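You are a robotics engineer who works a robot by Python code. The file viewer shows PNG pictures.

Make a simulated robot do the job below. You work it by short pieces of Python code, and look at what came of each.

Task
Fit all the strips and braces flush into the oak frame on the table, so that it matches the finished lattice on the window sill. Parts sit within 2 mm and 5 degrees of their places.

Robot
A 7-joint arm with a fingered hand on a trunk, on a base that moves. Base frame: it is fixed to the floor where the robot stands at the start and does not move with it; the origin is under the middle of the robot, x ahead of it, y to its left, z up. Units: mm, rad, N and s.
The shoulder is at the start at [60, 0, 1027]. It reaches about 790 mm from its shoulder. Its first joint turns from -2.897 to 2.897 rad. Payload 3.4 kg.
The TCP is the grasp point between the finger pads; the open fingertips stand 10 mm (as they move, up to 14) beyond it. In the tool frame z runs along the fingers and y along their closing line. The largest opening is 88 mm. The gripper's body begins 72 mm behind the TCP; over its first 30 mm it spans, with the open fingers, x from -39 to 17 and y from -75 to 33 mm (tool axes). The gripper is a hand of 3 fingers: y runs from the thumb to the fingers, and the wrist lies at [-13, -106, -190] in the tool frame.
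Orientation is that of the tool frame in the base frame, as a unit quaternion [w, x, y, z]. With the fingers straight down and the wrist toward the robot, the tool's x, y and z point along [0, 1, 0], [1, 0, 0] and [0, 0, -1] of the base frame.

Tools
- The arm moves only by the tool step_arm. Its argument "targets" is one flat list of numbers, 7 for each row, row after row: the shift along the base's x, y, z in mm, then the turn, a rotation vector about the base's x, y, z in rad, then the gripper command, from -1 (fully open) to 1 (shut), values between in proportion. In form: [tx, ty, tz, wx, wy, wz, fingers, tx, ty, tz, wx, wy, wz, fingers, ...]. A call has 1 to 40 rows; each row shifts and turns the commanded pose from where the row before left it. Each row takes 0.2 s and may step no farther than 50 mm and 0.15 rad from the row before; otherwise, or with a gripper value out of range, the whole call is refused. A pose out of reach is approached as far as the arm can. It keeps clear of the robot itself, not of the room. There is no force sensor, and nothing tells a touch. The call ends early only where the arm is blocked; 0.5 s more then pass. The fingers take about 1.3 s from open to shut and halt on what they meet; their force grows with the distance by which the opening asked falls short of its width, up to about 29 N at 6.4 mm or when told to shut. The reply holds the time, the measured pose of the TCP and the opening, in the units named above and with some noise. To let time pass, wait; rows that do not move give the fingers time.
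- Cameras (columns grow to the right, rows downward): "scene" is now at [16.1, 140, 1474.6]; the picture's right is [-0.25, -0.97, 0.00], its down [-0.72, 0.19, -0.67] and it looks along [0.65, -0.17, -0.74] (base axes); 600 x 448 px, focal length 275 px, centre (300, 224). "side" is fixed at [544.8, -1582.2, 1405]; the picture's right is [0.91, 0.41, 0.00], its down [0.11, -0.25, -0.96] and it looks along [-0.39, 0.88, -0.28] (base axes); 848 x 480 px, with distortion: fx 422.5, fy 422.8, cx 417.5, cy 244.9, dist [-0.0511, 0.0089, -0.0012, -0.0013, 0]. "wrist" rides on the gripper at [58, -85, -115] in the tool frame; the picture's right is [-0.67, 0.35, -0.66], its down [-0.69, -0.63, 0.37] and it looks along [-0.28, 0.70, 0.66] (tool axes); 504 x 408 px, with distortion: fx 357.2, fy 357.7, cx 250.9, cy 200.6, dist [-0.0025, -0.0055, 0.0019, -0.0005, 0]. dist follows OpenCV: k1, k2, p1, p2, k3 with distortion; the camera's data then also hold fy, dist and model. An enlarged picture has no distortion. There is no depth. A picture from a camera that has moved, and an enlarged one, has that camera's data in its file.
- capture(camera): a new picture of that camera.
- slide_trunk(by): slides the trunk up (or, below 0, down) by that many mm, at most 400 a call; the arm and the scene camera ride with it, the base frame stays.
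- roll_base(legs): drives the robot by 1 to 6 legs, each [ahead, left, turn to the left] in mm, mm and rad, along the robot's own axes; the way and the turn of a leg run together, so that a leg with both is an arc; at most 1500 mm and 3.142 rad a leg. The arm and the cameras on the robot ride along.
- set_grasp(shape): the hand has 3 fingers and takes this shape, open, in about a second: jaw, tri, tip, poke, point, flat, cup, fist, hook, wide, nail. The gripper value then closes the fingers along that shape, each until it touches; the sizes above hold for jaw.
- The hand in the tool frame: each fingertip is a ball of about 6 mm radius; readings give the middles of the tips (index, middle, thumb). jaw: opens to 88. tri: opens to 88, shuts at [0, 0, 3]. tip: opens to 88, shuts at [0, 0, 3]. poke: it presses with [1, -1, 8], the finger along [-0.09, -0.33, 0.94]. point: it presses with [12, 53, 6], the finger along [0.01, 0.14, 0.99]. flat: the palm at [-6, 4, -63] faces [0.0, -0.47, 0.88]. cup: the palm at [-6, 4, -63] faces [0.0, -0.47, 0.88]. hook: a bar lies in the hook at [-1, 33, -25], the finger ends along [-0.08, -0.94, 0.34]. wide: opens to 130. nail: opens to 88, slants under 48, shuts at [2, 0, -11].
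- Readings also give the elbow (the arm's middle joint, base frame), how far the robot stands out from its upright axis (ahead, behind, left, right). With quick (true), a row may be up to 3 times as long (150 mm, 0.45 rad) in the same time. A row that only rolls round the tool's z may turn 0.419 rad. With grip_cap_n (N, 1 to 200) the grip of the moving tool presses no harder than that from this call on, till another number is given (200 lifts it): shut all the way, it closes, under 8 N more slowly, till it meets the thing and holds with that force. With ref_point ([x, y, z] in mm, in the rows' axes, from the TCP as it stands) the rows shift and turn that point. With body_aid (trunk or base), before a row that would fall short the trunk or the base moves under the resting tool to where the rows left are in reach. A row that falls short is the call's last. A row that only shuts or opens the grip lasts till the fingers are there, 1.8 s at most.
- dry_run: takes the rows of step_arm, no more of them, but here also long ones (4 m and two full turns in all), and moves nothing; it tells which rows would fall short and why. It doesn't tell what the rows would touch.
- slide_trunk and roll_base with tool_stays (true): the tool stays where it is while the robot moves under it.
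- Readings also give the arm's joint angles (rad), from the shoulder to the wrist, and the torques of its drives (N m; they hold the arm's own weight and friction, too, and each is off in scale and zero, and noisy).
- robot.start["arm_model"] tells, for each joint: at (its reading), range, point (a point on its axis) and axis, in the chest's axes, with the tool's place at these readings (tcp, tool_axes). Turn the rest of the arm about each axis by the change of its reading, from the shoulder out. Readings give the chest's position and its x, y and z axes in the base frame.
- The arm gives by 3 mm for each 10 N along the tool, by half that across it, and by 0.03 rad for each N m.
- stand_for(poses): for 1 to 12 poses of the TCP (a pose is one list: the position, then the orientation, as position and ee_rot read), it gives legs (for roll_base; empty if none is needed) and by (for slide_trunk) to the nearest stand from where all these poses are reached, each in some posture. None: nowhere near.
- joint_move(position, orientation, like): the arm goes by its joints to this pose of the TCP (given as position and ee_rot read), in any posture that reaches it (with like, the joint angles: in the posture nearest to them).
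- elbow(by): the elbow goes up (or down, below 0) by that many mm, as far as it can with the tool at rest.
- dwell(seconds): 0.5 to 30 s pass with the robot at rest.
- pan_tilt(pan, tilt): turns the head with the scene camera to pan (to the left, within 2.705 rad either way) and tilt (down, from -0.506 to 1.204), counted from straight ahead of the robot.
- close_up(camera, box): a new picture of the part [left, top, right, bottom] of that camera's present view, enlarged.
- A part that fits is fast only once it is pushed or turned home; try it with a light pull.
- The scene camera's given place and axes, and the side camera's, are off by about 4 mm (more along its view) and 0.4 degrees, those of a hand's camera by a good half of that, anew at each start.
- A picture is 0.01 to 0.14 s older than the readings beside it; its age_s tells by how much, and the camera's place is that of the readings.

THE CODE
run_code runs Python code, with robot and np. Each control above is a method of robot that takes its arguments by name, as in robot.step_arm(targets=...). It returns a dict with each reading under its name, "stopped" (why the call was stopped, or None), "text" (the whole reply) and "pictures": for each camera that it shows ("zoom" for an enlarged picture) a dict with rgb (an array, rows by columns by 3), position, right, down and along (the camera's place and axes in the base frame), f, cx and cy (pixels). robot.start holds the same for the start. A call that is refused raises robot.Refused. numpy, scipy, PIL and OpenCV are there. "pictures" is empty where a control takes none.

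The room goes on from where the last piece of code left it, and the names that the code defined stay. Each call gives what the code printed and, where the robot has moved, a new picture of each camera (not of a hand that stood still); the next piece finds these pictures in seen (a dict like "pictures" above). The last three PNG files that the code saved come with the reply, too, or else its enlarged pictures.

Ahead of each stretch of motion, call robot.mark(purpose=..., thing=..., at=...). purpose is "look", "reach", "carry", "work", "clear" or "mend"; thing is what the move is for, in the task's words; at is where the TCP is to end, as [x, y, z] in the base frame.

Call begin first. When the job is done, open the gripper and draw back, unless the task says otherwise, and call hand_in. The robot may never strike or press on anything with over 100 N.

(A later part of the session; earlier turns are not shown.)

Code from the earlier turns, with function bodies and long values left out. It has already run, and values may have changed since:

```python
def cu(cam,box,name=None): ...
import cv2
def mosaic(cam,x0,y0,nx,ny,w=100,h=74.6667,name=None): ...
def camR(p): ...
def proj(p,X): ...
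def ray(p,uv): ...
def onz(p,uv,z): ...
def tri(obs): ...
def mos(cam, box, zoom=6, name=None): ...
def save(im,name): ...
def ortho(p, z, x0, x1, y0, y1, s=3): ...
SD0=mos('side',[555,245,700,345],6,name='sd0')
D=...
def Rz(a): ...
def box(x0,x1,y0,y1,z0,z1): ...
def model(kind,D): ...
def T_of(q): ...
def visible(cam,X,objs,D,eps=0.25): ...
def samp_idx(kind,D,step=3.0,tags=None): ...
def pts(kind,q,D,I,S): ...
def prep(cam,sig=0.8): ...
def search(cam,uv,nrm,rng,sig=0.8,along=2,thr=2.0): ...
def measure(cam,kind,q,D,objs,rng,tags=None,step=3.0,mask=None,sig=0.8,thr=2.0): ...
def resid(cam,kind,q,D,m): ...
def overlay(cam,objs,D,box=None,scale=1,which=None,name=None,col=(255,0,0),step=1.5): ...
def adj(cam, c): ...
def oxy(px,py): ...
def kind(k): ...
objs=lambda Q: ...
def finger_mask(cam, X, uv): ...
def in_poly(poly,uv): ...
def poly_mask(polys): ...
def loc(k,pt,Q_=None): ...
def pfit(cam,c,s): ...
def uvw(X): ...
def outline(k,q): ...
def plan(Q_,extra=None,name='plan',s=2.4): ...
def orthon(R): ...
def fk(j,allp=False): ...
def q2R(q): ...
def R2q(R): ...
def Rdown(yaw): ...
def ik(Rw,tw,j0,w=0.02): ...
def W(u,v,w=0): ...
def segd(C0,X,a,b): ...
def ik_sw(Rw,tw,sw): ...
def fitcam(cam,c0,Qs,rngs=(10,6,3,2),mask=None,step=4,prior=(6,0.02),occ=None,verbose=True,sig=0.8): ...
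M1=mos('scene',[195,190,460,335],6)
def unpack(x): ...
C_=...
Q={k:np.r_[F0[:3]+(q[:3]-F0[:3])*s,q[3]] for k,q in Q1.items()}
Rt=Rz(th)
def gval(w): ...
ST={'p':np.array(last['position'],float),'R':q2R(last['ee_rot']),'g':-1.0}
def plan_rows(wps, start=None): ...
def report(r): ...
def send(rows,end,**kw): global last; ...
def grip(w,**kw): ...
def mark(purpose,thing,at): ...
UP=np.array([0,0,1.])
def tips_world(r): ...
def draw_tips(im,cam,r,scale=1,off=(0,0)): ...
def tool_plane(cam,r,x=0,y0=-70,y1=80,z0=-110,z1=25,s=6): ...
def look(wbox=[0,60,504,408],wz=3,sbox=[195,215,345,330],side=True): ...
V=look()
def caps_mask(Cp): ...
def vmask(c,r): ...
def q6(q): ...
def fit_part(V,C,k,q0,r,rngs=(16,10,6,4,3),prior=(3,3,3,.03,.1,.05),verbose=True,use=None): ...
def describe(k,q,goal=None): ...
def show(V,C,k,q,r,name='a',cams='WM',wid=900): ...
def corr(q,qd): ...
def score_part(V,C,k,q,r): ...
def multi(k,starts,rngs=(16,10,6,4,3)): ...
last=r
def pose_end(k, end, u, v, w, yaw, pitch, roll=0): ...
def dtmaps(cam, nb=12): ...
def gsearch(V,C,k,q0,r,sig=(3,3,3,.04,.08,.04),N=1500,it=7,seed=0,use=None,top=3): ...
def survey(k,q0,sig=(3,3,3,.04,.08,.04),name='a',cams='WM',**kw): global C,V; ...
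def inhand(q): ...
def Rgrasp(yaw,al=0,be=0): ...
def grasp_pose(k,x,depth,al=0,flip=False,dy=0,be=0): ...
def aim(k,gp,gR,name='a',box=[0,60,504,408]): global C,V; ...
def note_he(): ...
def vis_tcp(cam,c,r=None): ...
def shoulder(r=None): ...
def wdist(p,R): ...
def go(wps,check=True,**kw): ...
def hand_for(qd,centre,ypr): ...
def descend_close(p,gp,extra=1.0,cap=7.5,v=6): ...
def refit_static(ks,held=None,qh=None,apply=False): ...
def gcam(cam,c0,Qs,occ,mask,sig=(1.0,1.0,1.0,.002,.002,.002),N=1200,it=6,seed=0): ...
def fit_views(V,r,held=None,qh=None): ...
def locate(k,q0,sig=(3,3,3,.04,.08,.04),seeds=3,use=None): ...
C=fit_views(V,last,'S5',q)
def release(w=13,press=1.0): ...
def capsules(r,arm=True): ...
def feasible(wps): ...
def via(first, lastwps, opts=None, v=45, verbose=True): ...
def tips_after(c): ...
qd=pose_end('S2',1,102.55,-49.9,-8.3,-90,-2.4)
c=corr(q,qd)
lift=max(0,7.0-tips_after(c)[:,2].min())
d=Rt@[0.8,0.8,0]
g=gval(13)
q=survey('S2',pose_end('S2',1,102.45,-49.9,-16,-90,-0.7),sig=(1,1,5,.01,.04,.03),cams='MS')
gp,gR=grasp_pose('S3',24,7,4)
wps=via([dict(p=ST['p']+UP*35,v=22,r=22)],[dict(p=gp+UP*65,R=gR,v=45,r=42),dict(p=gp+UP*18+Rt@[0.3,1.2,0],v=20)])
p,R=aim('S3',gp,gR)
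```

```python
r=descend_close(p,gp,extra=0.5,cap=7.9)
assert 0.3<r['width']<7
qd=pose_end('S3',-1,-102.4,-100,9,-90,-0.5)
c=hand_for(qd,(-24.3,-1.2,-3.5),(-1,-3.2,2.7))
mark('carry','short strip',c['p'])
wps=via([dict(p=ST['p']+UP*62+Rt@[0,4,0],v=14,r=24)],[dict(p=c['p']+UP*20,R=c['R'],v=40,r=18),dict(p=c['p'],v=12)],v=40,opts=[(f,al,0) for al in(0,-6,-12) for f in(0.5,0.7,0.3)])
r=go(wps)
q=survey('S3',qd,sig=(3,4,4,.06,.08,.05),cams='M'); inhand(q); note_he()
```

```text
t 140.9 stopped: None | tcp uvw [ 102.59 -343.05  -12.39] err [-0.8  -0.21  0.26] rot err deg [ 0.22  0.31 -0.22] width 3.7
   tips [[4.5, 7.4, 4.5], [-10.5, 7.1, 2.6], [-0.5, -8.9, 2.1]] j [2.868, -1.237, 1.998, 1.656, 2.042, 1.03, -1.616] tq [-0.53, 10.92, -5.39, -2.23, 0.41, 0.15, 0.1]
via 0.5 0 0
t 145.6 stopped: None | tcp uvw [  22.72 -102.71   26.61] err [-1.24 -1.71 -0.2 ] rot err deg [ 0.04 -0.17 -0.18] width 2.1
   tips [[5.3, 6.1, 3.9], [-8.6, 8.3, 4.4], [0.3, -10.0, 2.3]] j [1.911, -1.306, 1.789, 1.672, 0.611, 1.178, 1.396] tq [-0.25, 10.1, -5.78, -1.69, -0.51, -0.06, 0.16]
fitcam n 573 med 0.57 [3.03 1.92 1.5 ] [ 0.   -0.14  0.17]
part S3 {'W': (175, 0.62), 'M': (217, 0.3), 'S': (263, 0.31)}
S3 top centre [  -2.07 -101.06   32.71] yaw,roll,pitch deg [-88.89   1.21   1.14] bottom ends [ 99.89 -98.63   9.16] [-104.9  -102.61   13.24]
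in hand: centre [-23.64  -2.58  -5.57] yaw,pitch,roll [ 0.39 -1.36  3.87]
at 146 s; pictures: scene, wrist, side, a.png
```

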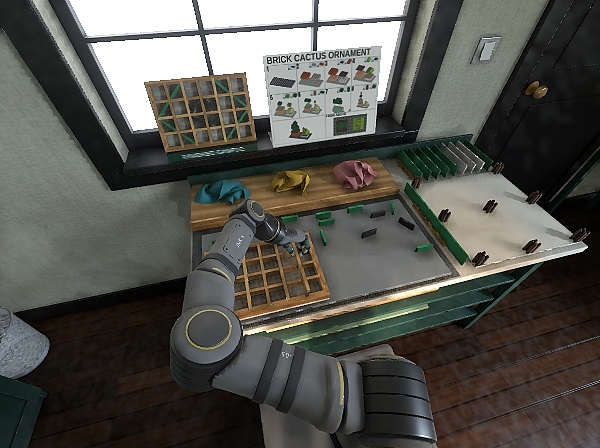

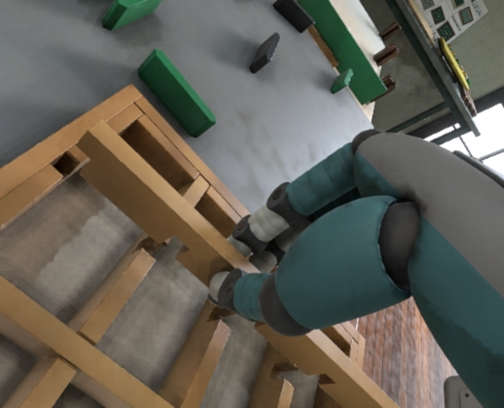

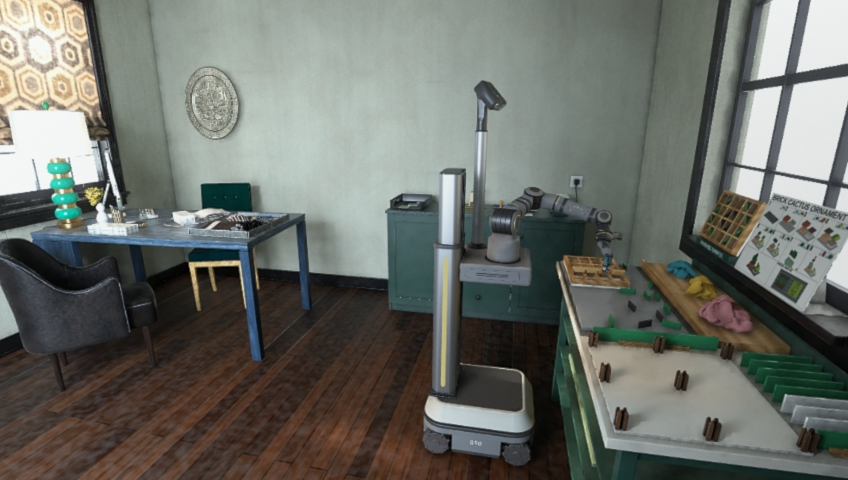

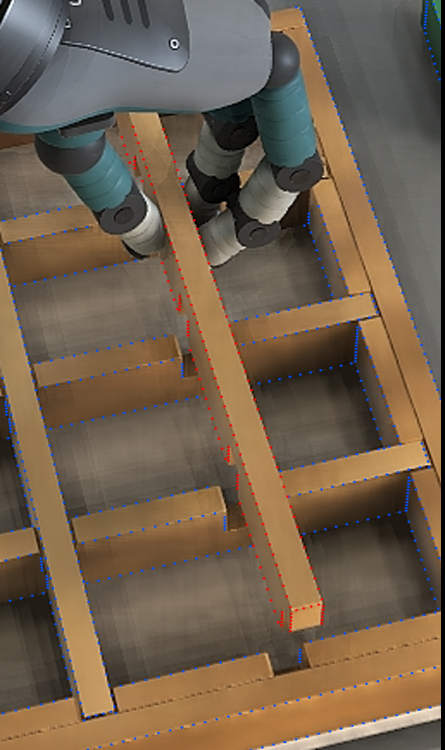

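```python
qa=pose_end('S3',-1,-102.4,-99.9,3,-90,-0.6); qd=pose_end('S3',-1,-102.4,-99.9,-8,-90,-0.8)
r=go([dict(**corr(q,qa),v=7),dict(**corr(q,qd),v=4)])
q=survey('S3',qd,sig=(2,3,3,.03,.05,.03),cams='M'); inhand(q); note_he()
```

```text
t 147.1 stopped: None | tcp uvw [  25.64 -101.87   12.51] err [-0.3  -1.41  2.57] rot err deg [ 0.23 -0.11 -0.15] width 2.7
   tips [[5.3, 6.1, 3.9], [-9.6, 5.6, 2.9], [1.4, -10.7, 2.2]] j [1.934, -1.25, 1.904, 1.674, 0.501, 1.096, 1.541] tq [-0.32, 10.21, -5.55, -1.9, -0.5, -0.03, 0.15]
fitcam n 554 med 0.60 [0.88 0.76 1.75] [-0.14 -0.25  0.19]
part S3 {'W': (163, 0.63), 'M': (204, 0.25), 'S': (269, 0.32)}
S3 top centre [ -0.48 -97.86  15.48] yaw,roll,pitch deg [-92.85   0.12  -1.03] bottom ends [ 102.2  -102.91   -4.19] [-102.38  -92.75   -7.88]
in hand: centre [-23.16  -3.86  -5.35] yaw,pitch,roll [-2.6  -1.45  3.92]
at 147 s; pictures: scene, wrist, side, a.png
```

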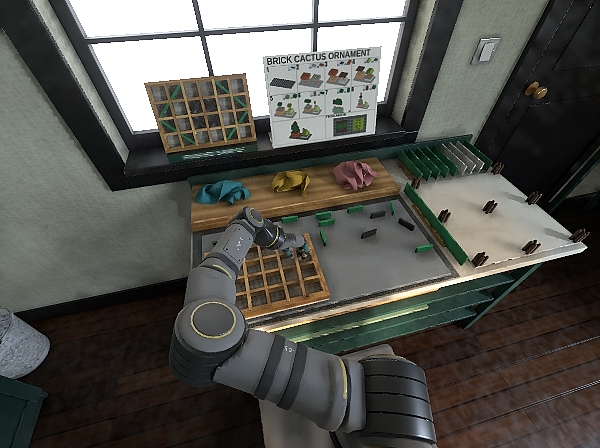

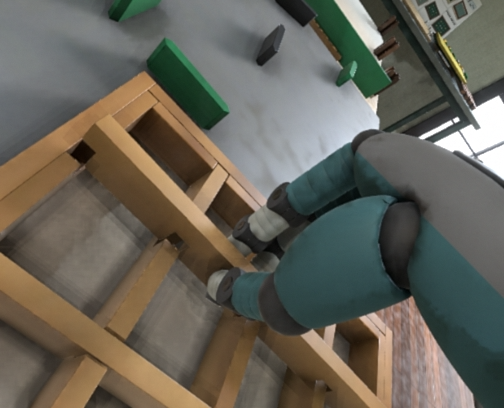

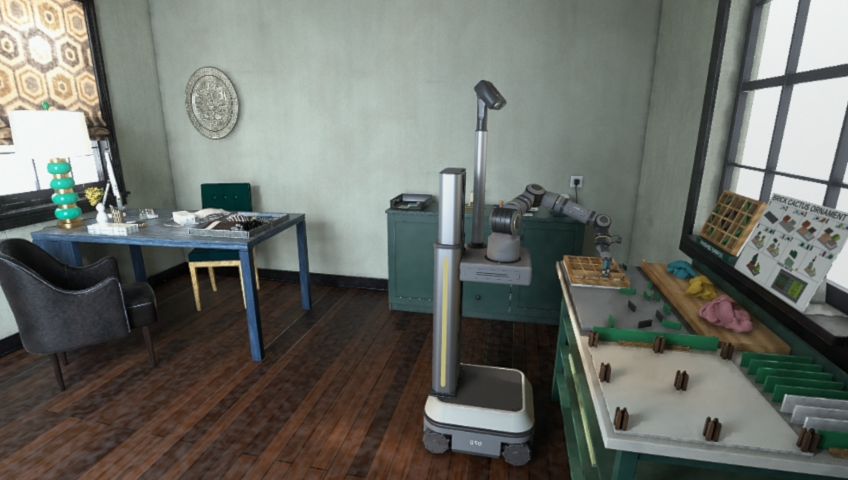

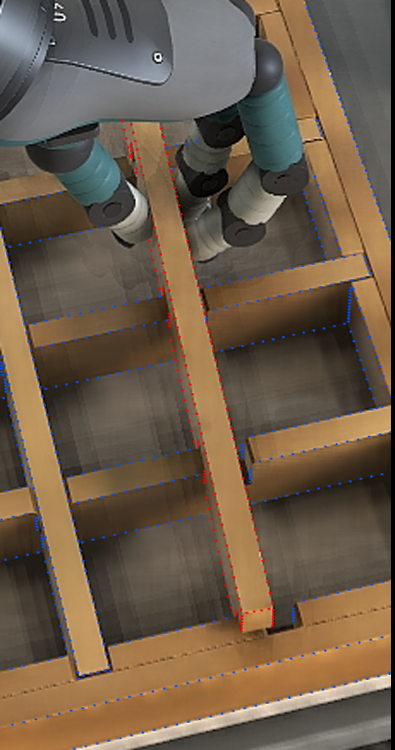

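```python
qa=pose_end('S3',-1,-102.4,-99.9,-8.5,-90,-1.2); qd=pose_end('S3',-1,-102.4,-99.9,-13,-90,-1.3)
r=go([dict(**corr(q,qa),v=5),dict(**corr(q,qd),v=2.5)])
q=survey('S3',qd,sig=(1,2.5,2,.03,.04,.02),cams='M'); inhand(q); note_he()
```

```text
t 148.7 stopped: None | tcp uvw [  25.05 -102.26    6.61] err [-1.   -1.06  1.19] rot err deg [ 0.25  0.15 -0.11] width 2.5
   tips [[5.3, 6.1, 3.9], [-9.0, 6.9, 2.5], [1.1, -9.2, 2.4]] j [1.92, -1.248, 1.911, 1.702, 0.501, 1.045, 1.51] tq [-0.7, 9.15, -5.54, -1.42, -0.41, -0.05, 0.08]
fitcam n 604 med 0.54 [1.56 1.2  1.93] [-0.15 -0.14  0.13]
part S3 {'W': (156, 0.55), 'M': (195, 0.32), 'S': (236, 0.22)}
S3 top centre [  -0.21 -100.16   10.96] yaw,roll,pitch deg [-89.88   0.67  -1.  ] bottom ends [102.59 -99.7   -8.76] [-102.25 -100.12  -12.35]
in hand: centre [-23.28  -3.46  -5.17] yaw,pitch,roll [-2.44 -1.45  4.58]
at 149 s; pictures: scene, wrist, side, a.png
```

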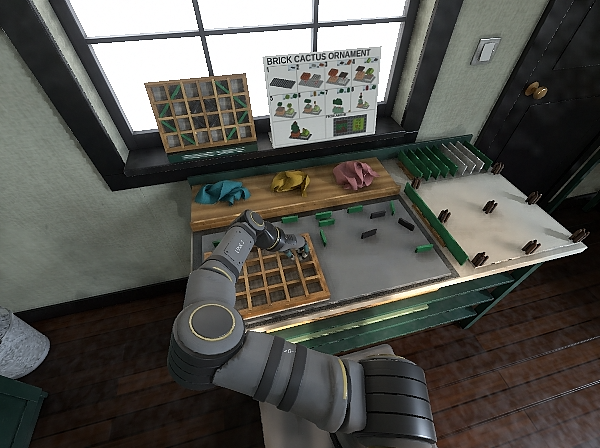

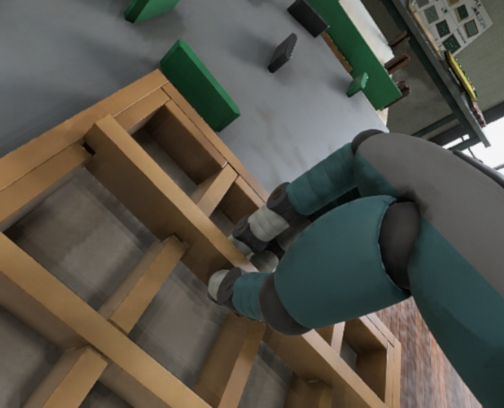

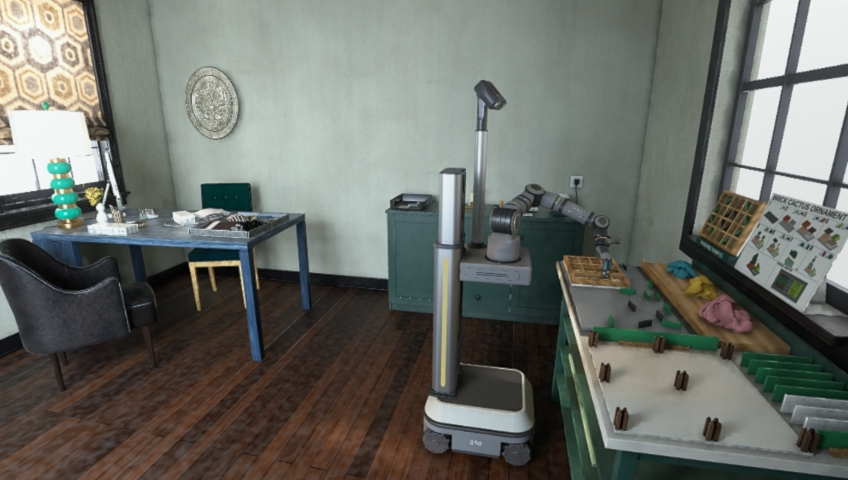

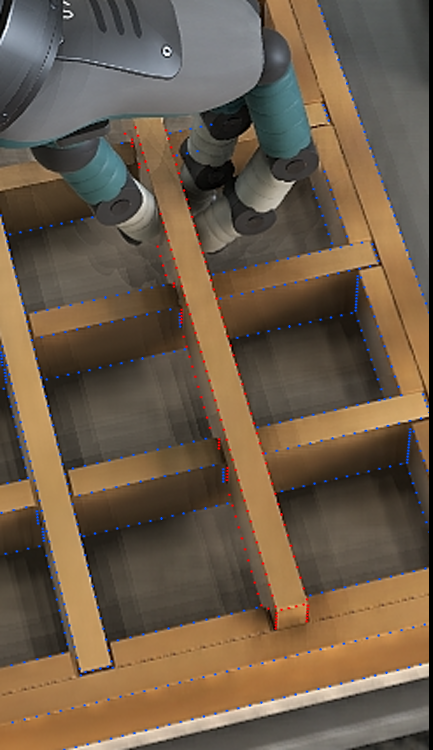

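```python
qd=pose_end('S3',-1,-102.45,-99.95,-D['H']-1.0,-90,0); mark('carry','short strip',corr(q,qd)['p'])
r=go([dict(**corr(q,qd),v=2.5)])
q=survey('S3',pose_end('S3',-1,-102.45,-100,-D['H']+1,-90,0),sig=(1,1,4,.01,.04,.02),cams='M',sbox=[195,195,445,330])
```

```text
t 150.3 stopped: None | tcp uvw [  24.5  -101.44   -4.89] err [-1.64 -0.32  2.09] rot err deg [ 0.39 -0.24 -0.12] width 2.1
   tips [[5.3, 6.1, 3.9], [-9.0, 6.9, 2.5], [1.1, -9.2, 2.4]] j [1.951, -1.236, 1.97, 1.682, 0.45, 1.026, 1.559] tq [-0.83, 9.51, -4.62, -0.96, -0.21, 0.15, 0.04]
fitcam n 528 med 0.53 [0.98 0.99 1.7 ] [-0.17 -0.16  0.11]
part S3 {'W': (142, 0.65), 'M': (166, 0.22), 'S': (152, 0.21)}
S3 top centre [   0.07 -100.1    -0.06] yaw,roll,pitch deg [-89.85   0.22   0.08] bottom ends [102.47 -99.75 -21.72] [-102.39 -100.29  -21.44]
at 150 s; pictures: scene, wrist, side, a.png
```

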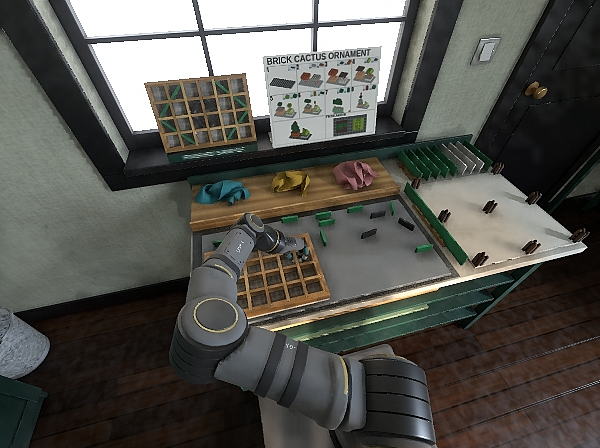

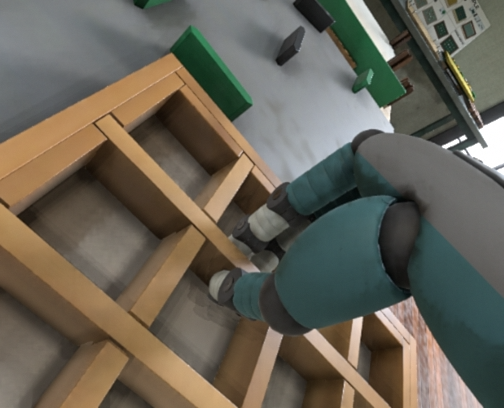

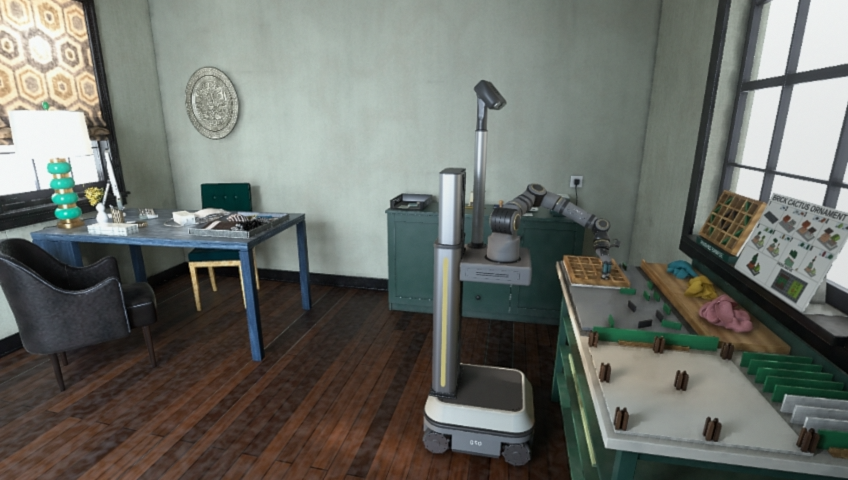

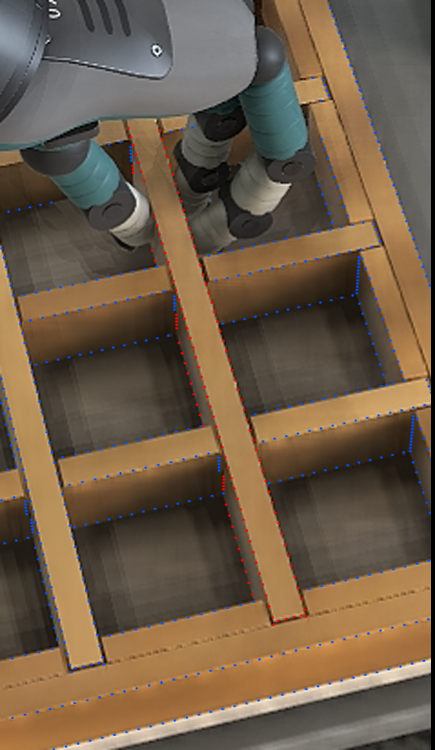

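```python
Q['S3']=np.r_[W(0.1,-100.05,-0.15),Q['F'][3]-np.pi/2]
Sa=adj(V['S'],C['S']); Ma=adj(M1,C_['M1'])
def profile(cam,v,us,w):
    uv=proj(cam,np.array([W(u,v,w) for u in us])); return uv
# rectify both cameras onto the vertical plane v=-200 by sliding along v (the rim runs along v)
def sect(cam,v,u0=205,u1=265,w0=-45,w1=30,s=9):
    us=u0+(np.arange((u1-u0)*s)+.5)/s; ws=w1-(np.arange((w1-w0)*s)+.5)/s
    Wg,Ug=np.meshgrid(ws,us,indexing='ij'); X=Q['F'][:3]+np.stack([Ug,np.full_like(Ug,v),Wg],-1)@Rt.T
    uv=proj(cam,X).astype(np.float32); im=cv2.remap(cam['rgb'],uv[...,0],uv[...,1],cv2.INTER_CUBIC)
    for u in range(210,u1,10):
        for w in range(-40,w1,10): cv2.circle(im,(int((u-u0)*s),int((w1-w)*s)),2,(255,0,0) if (w==0 or u==230) else (255,255,0),-1)
    return im
save(np.hstack([sect(Ma,-20),sect(adj(SD0,C_['S']),-20),sect(adj(SD0,C_['S']),-300)]),'a')
z=mos('wrist',[160,15,270,135],6,'b')
```

```text
at 150 s; pictures: a.png, b.png
```

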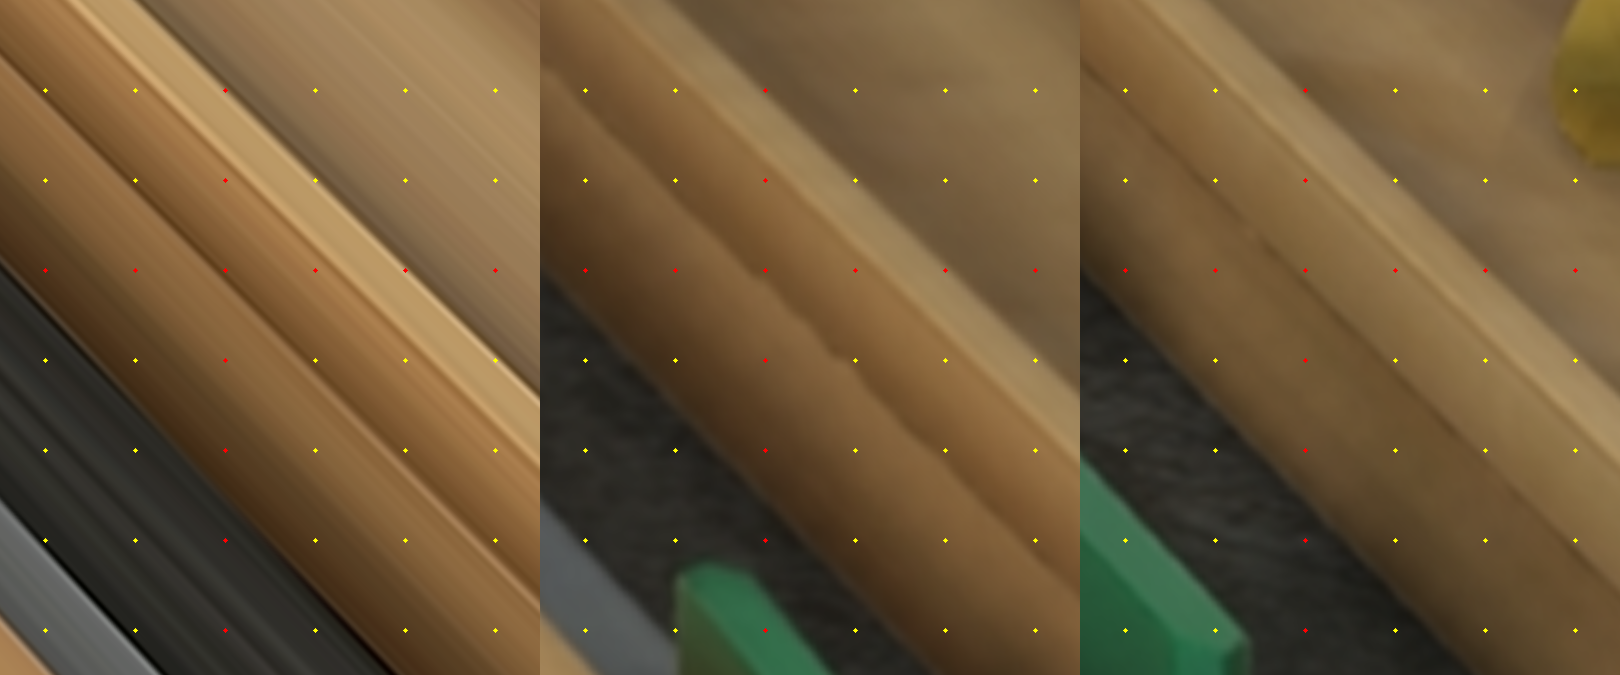

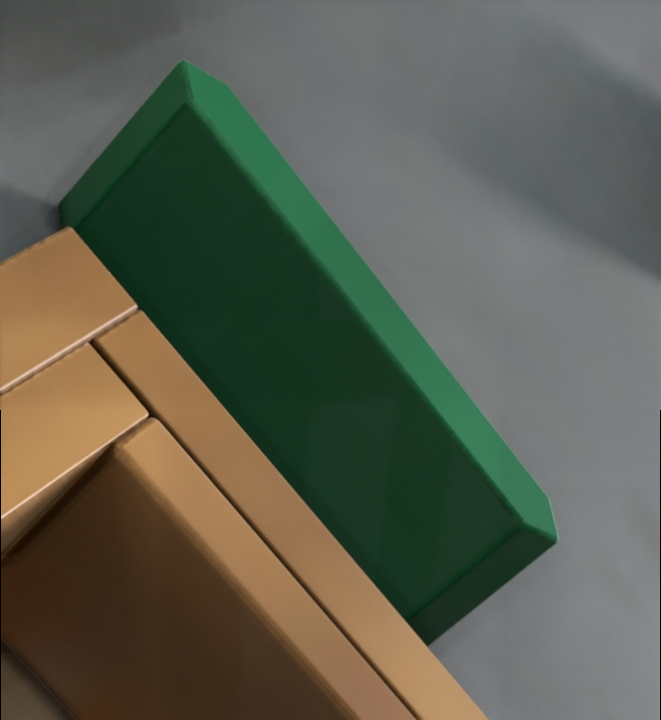

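```python
mark('clear','short strip',ST['p']+UP*40)
r=release(13,0.0)
gp,gR=grasp_pose('G5',1.5,6.5,4)
mark('reach','green brace',gp)
r=go([dict(p=ST['p']+UP*42,v=22,r=24),dict(p=gp+UP*52,R=gR,v=40,r=30),dict(p=gp+UP*18+Rt@[0.3,1.0,0],v=18)])
p,R=aim('G5',gp,gR,name=None); note_he()
refit_static(['G5']);
z=mos('wrist',[120,180,290,350],6,'a')
```

```text
t 151.8 stopped: None | tcp uvw [  25.   -102.04   -5.39] err [-1.15 -0.93  1.59] rot err deg [ 0.39 -0.24 -0.12] width 13.4
   tips [[4.5, 13.2, 3.1], [-9.4, 11.6, 3.2], [1.1, -13.0, 3.2]] j [1.95, -1.236, 1.972, 1.684, 0.45, 1.025, 1.559] tq [-0.72, 9.98, -5.51, -1.89, -0.35, 0.03, 0.1]
t 154.2 stopped: None | tcp uvw [  91.68 -206.31    9.11] err [-0.35 -0.66  2.29] rot err deg [ 0.32 -0.02 -0.25] width 13.3
   tips [[5.3, 11.9, 2.7], [-9.4, 11.6, 3.2], [1.1, -13.0, 3.2]] j [2.353, -1.285, 1.967, 1.403, 0.452, 1.056, 1.471] tq [-0.66, 10.89, -5.43, -1.96, -0.34, -0.09, 0.12]
fitcam n 382 med 0.53 [0.4  1.44 1.78] [ 0.05 -0.32  0.28]
vision tcp - grasp (uvw) [-2.54 -1.93 17.99] rot [ 0.22 -0.38 -0.21]
G5 [  90.23 -206.03   -7.88] moved [-0.02  0.26  0.12] dyaw -0.63
at 154 s; pictures: scene, wrist, side, a.png
```

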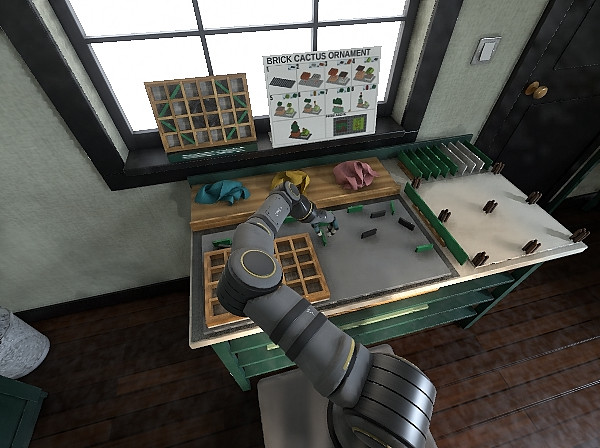

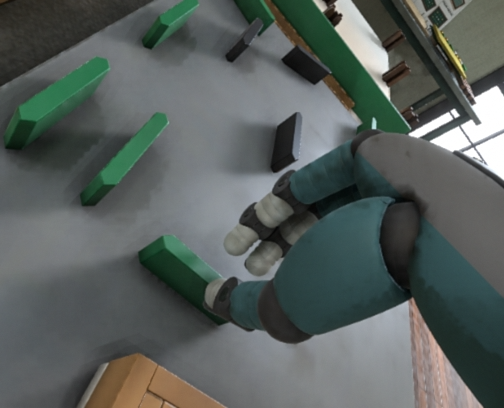

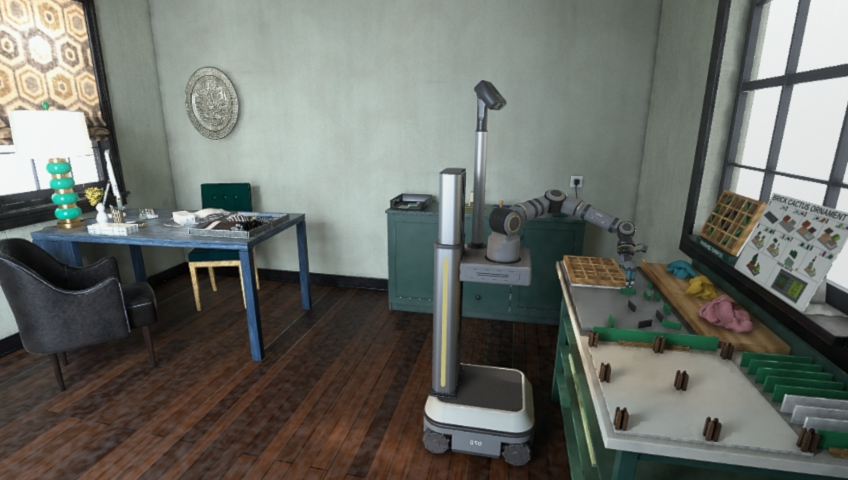

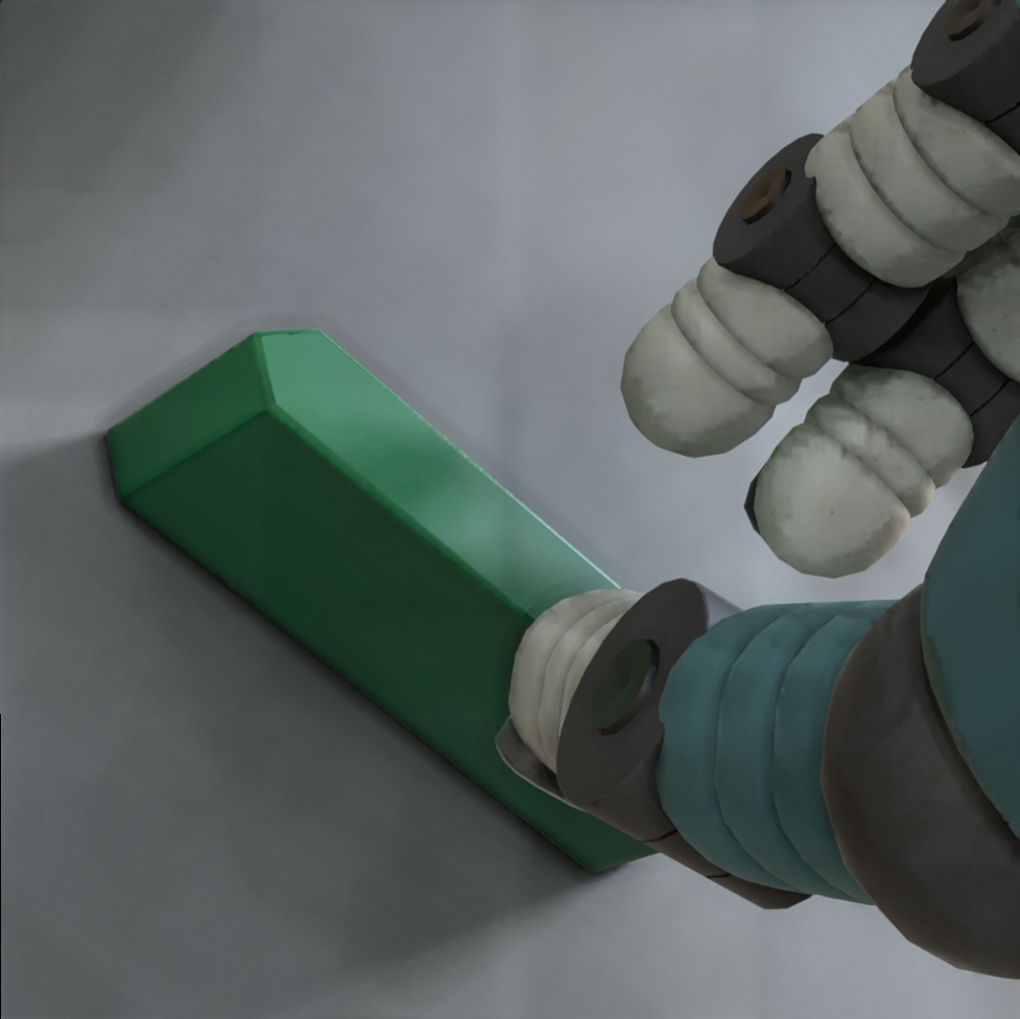

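```python
src=r'''
def cell(u,v):
    yi=D['FW']/2-D['wall']-D['rail']; xi=D['FL']/2-D['wall']-D['rail']; t=4.0
    us=[];vs=[]
    for k,q in Q.items():
        c=uvw(q); a=q[3]-Q['F'][3]
        if k[0]=='L': us.append(c[0]-np.sin(a)*(v-c[1]))
        if k[0]=='S': vs.append(c[1]+np.cos(a)/(-np.sin(a))*(u-c[0]))
    lo=lambda L,x,m:max([-m]+[a+t for a in L if a<x]); hi=lambda L,x,m:min([m]+[a-t for a in L if a>x])
    return lo(us,u,yi),hi(us,u,yi),lo(vs,v,xi),hi(vs,v,xi)
def corners(tg):
    u,v,yaw=tg; ul,uh,vl,vh=cell(u,v); d=np.array([-np.sin(np.radians(yaw)),np.cos(np.radians(yaw))])
    B=np.array([uh if d[0]>0 else ul,vh if d[1]>0 else vl]); A=np.array([ul if d[0]>0 else uh,vl if d[1]>0 else vh])
    return A,B,d/np.linalg.norm(d)
def bpose(k,tg,gap,w,pitch,lat=0):
    A,B,d=corners(tg); e=(B-A)/np.linalg.norm(B-A); P=A+d*gap
    return pose_end(k,-1,P[0],P[1],w,np.degrees(np.arctan2(-e[0],e[1])),pitch)
def btips(q,tg,verbose=True):
    A,B,d=corners(tg); n=np.array([-d[1],d[0]]); R,t=T_of(q6(q)); L=D['LB']/2
    a=uvw(R@[-L,0,-D['HB']]+t); b=uvw(R@[L,0,-D['HB']]+t)
    o=np.array([[(a[:2]-A)@d,(a[:2]-A)@n,a[2]],[(B-b[:2])@d,(b[:2]-B)@n,b[2]]])
    if verbose: print('  first tip gap,side,w',o[0],' second tip',o[1])
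    return o
def look_b(tg,side=True):
    X=W(tg[0],tg[1],5); p=seen_scene; u=proj(p,X)
    V={'W':mos('wrist',[40,130,380,408],4),'M':mos('scene',[float(u[0]-92),float(u[1]-37),float(u[0]+92),float(u[1]+37)],6)}
    V['S']=mos('side',[545,230,686,310],6)
    return V
def bsurvey(k,tg,q0,sig=(2,2,2,.05,.08,.05),name='a',cams='WM'):
    global V,C
    V=look_b(tg); C=fit_views(V,last,k,q0); q=locate(k,q0,sig); btips(q,tg)
    if name: show(V,C,k,q,last,name,cams,wid=520)
    return q
'''
open('lib11.py','w').write(src); exec(src)
seen_scene={k:v for k,v in seen['scene'].items() if k!='rgb'}
print(cell(75,-75))
r=descend_close(p,gp,extra=1.0,cap=5.5)
assert 0.3<r['width']<8
k='G5'; tg=(75,-75,-45)
qd=bpose(k,tg,2.5,4,-8)
c=hand_for(qd,(-1.5,-1.2,-3.5),(0,0,3))
mark('carry','green brace',c['p'])
r=go([dict(p=ST['p']+UP*52,v=18,r=18),dict(p=c['p']+UP*12,R=c['R'],v=35,r=12),dict(p=c['p'],v=10)])
q=bsurvey(k,tg,qd,sig=(3,3,3,.07,.1,.05),cams='WMS'); inhand(q)
```

```text
(np.float64(53.949999999999946), 95.97789789427425, np.float64(-96.05000000000001), np.float64(-54.2))
t 156.6 stopped: None | tcp uvw [  94.03 -204.74  -11.89] err [-0.53 -1.01  0.28] rot err deg [ 0.32 -0.02 -0.25] width 5.6
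   tips [[4.5, 8.5, 3.2], [-10.6, 8.7, 3.1], [-0.3, -7.8, 2.4]] j [2.365, -1.326, 1.99, 1.377, 0.469, 1.042, 1.496] tq [-0.65, 11.55, -5.62, -1.96, -0.38, 0.01, 0.09]
t 159.9 stopped: None | tcp uvw [ 75.95 -77.49  27.91] err [-0.25 -1.65  1.68] rot err deg [ 0.28  0.42 -0.26] width 4.7
   tips [[4.4, 7.5, 3.0], [-8.4, 7.9, 3.1], [-1.2, -9.9, 3.0]] j [1.95, -0.864, 2.072, 1.963, 0.398, 0.304, 0.956] tq [-0.64, 7.9, -4.14, -2.91, -0.01, -0.37, 0.15]
fitcam n 353 med 0.47 [-1.05 -0.54  1.42] [-0.17  0.08 -0.04]
part G5 {'W': (99, 0.31), 'M': (78, 0.27), 'S': (140, 0.34)}
G5 top centre [ 73.41 -77.52  30.95] yaw,roll,pitch deg [-44.87  -3.11  -8.78] bottom ends [ 96.68 -55.8   14.03] [ 56.44 -96.22   5.22]
  first tip gap,side,w [ 1.65 -1.88  5.22]  second tip [ 0.64 -1.63 14.03]
in hand: centre [ 0.45 -1.88 -4.68] yaw,pitch,roll [ 0.55 -1.03 -0.23]
at 160 s; pictures: scene, wrist, side, a.png
```

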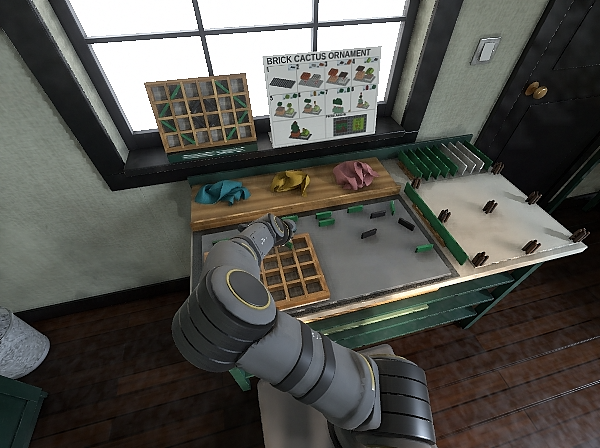

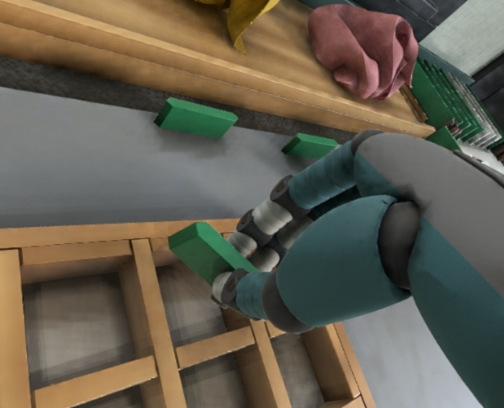

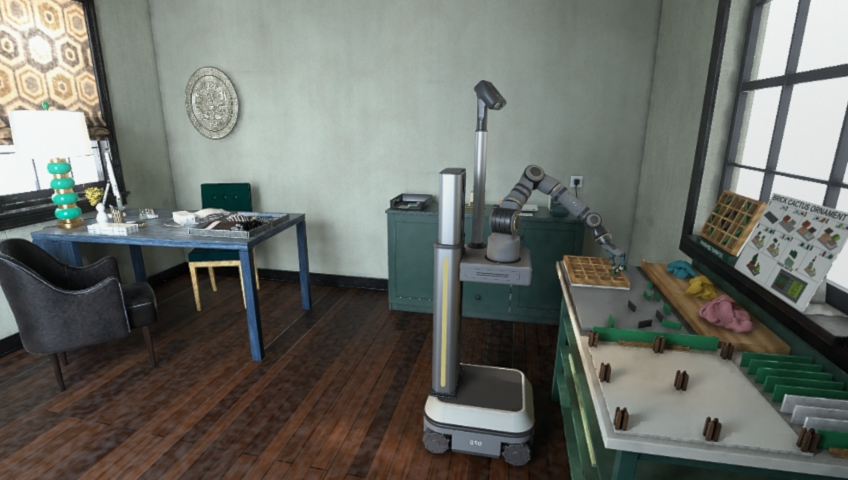

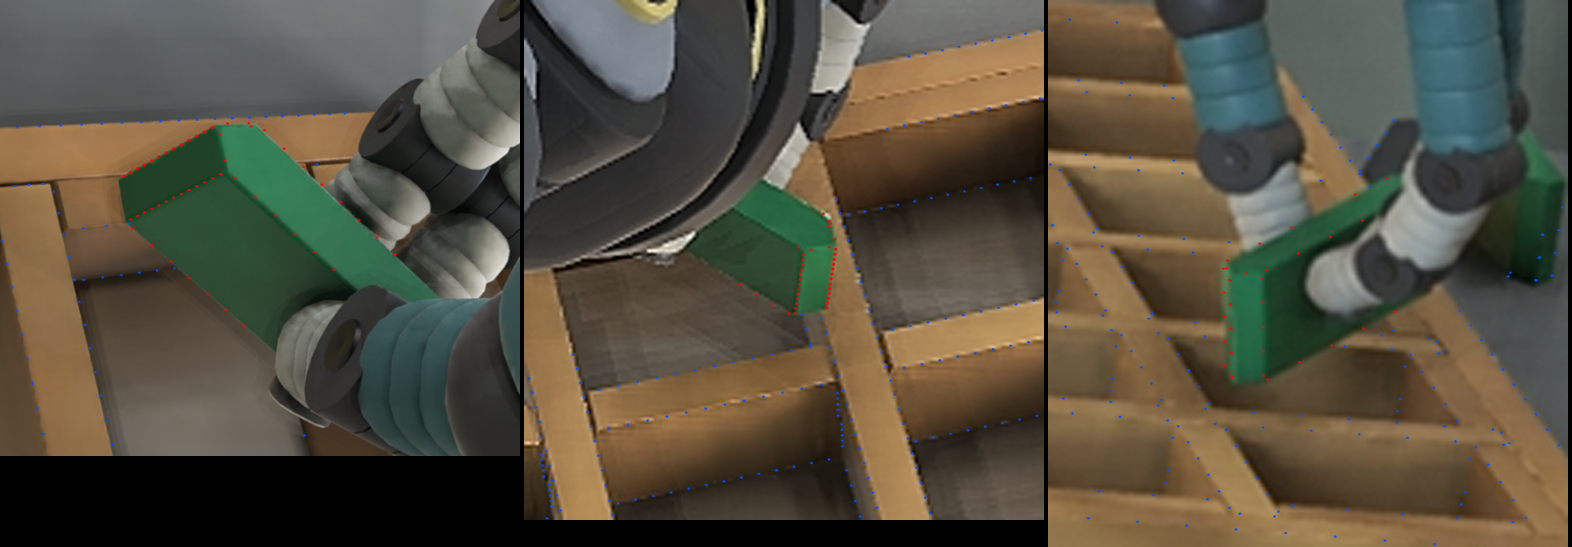

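```python
qa=bpose(k,tg,2.8,2,-8); qb=bpose(k,tg,2.6,-3.5,-8); qd=bpose(k,tg,0.8,-4.2,-7)
r=go([dict(**corr(q,qa),v=4),dict(**corr(q,qb),v=3),dict(**corr(q,qd),v=2)])
q=bsurvey(k,tg,qd,cams='WMS'); inhand(q)
```

```text
t 162.1 stopped: None | tcp uvw [ 74.75 -75.31  17.41] err [-0.69  0.06  1.49] rot err deg [ 0.41 -0.18 -0.09] width 3.6
   tips [[4.4, 7.5, 3.0], [-8.4, 7.9, 3.1], [-0.6, -7.7, 3.7]] j [2.014, -0.855, 2.128, 1.927, 0.403, 0.337, 0.92] tq [-0.87, 8.36, -4.37, -3.62, -0.13, -0.19, 0.1]
fitcam n 249 med 0.48 [-1.02 -0.07  1.01] [-0.17  0.1  -0.02]
part G5 {'W': (95, 0.49), 'M': (74, 0.38), 'S': (116, 0.3)}
G5 top centre [ 73.54 -75.73  20.18] yaw,roll,pitch deg [-45.79  -0.25  -5.86] bottom ends [ 95.76 -54.24   1.63] [ 54.62 -94.27  -4.26]
  first tip gap,side,w [ 1.73  0.79 -4.26]  second tip [0.18 0.12 1.63]
in hand: centre [ 0.87 -1.59 -4.53] yaw,pitch,roll [-0.28  0.61 -0.48]
at 162 s; pictures: scene, wrist, side, a.png
```

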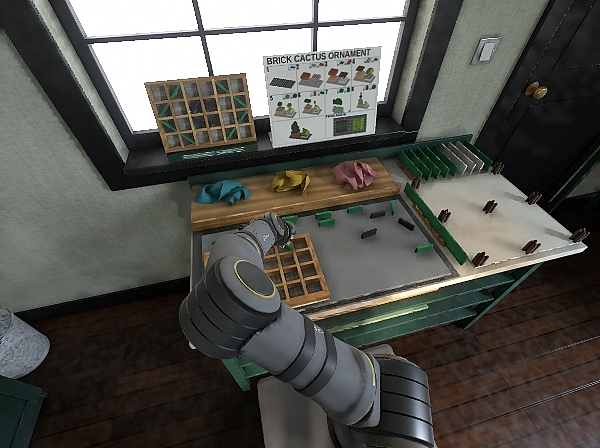

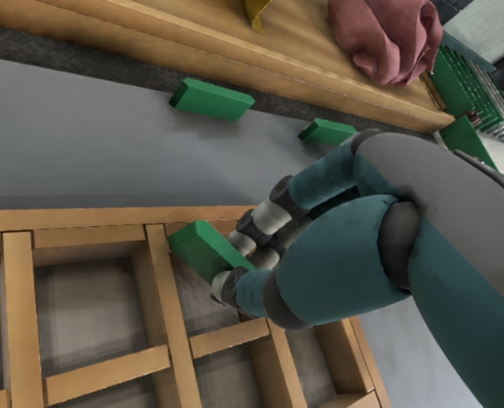

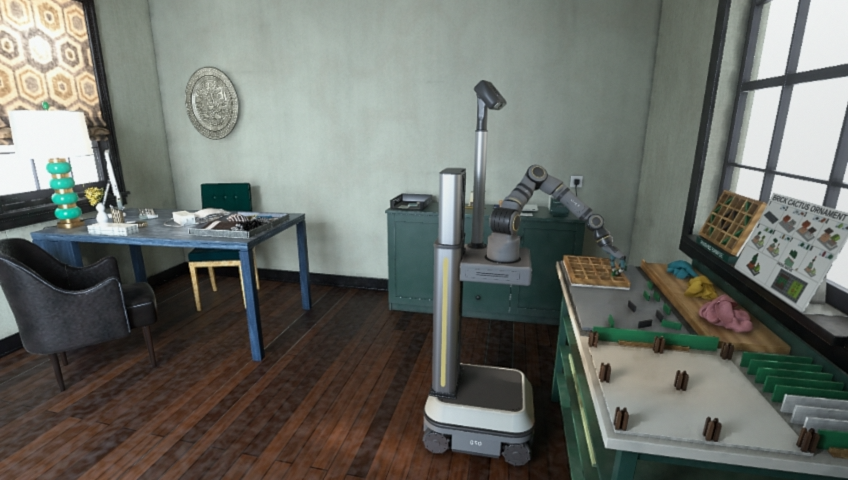

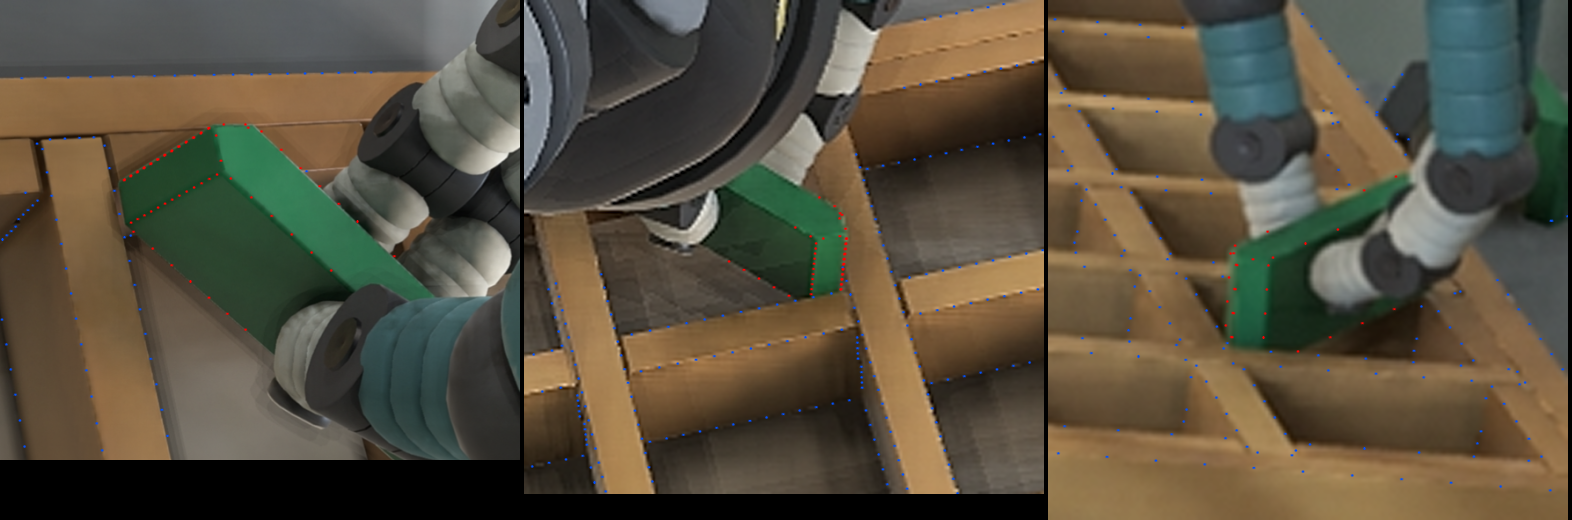

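```python
qa=bpose(k,tg,0.6,-4.3,-5.6); qd=bpose(k,tg,0.5,-5.2,-1.5)
r=go([dict(**corr(q,qa),v=1.5),dict(**corr(q,qd),v=6)])
q=bsurvey(k,tg,qd,cams='WMS'); inhand(q)
```

```text
t 164.1 stopped: None | tcp uvw [ 76.36 -75.43  13.11] err [0.37 0.16 0.33] rot err deg [ 0.25  0.16 -0.25] width 3.6
   tips [[4.4, 7.5, 3.0], [-8.4, 7.9, 3.1], [0.3, -7.9, 2.4]] j [2.023, -0.906, 2.121, 1.859, 0.379, 0.431, 0.918] tq [-0.15, 8.45, -4.23, -3.41, -0.12, -0.2, 0.04]
fitcam n 278 med 0.51 [-0.46  1.41  1.26] [-0.02 -0.1   0.17]
part G5 {'W': (89, 0.54), 'M': (82, 0.26), 'S': (106, 0.32)}
G5 top centre [ 74.78 -75.65  16.22] yaw,roll,pitch deg [-46.22  -0.03  -0.59] bottom ends [ 95.78 -55.55  -5.1 ] [ 54.11 -95.47  -5.69]
  first tip gap,side,w [ 0.53  0.3  -5.69]  second tip [ 1.09 -0.81 -5.1 ]
in hand: centre [ 1.28 -1.73 -4.62] yaw,pitch,roll [-1.31  1.52 -0.56]
at 164 s; pictures: scene, wrist, side, a.png
```

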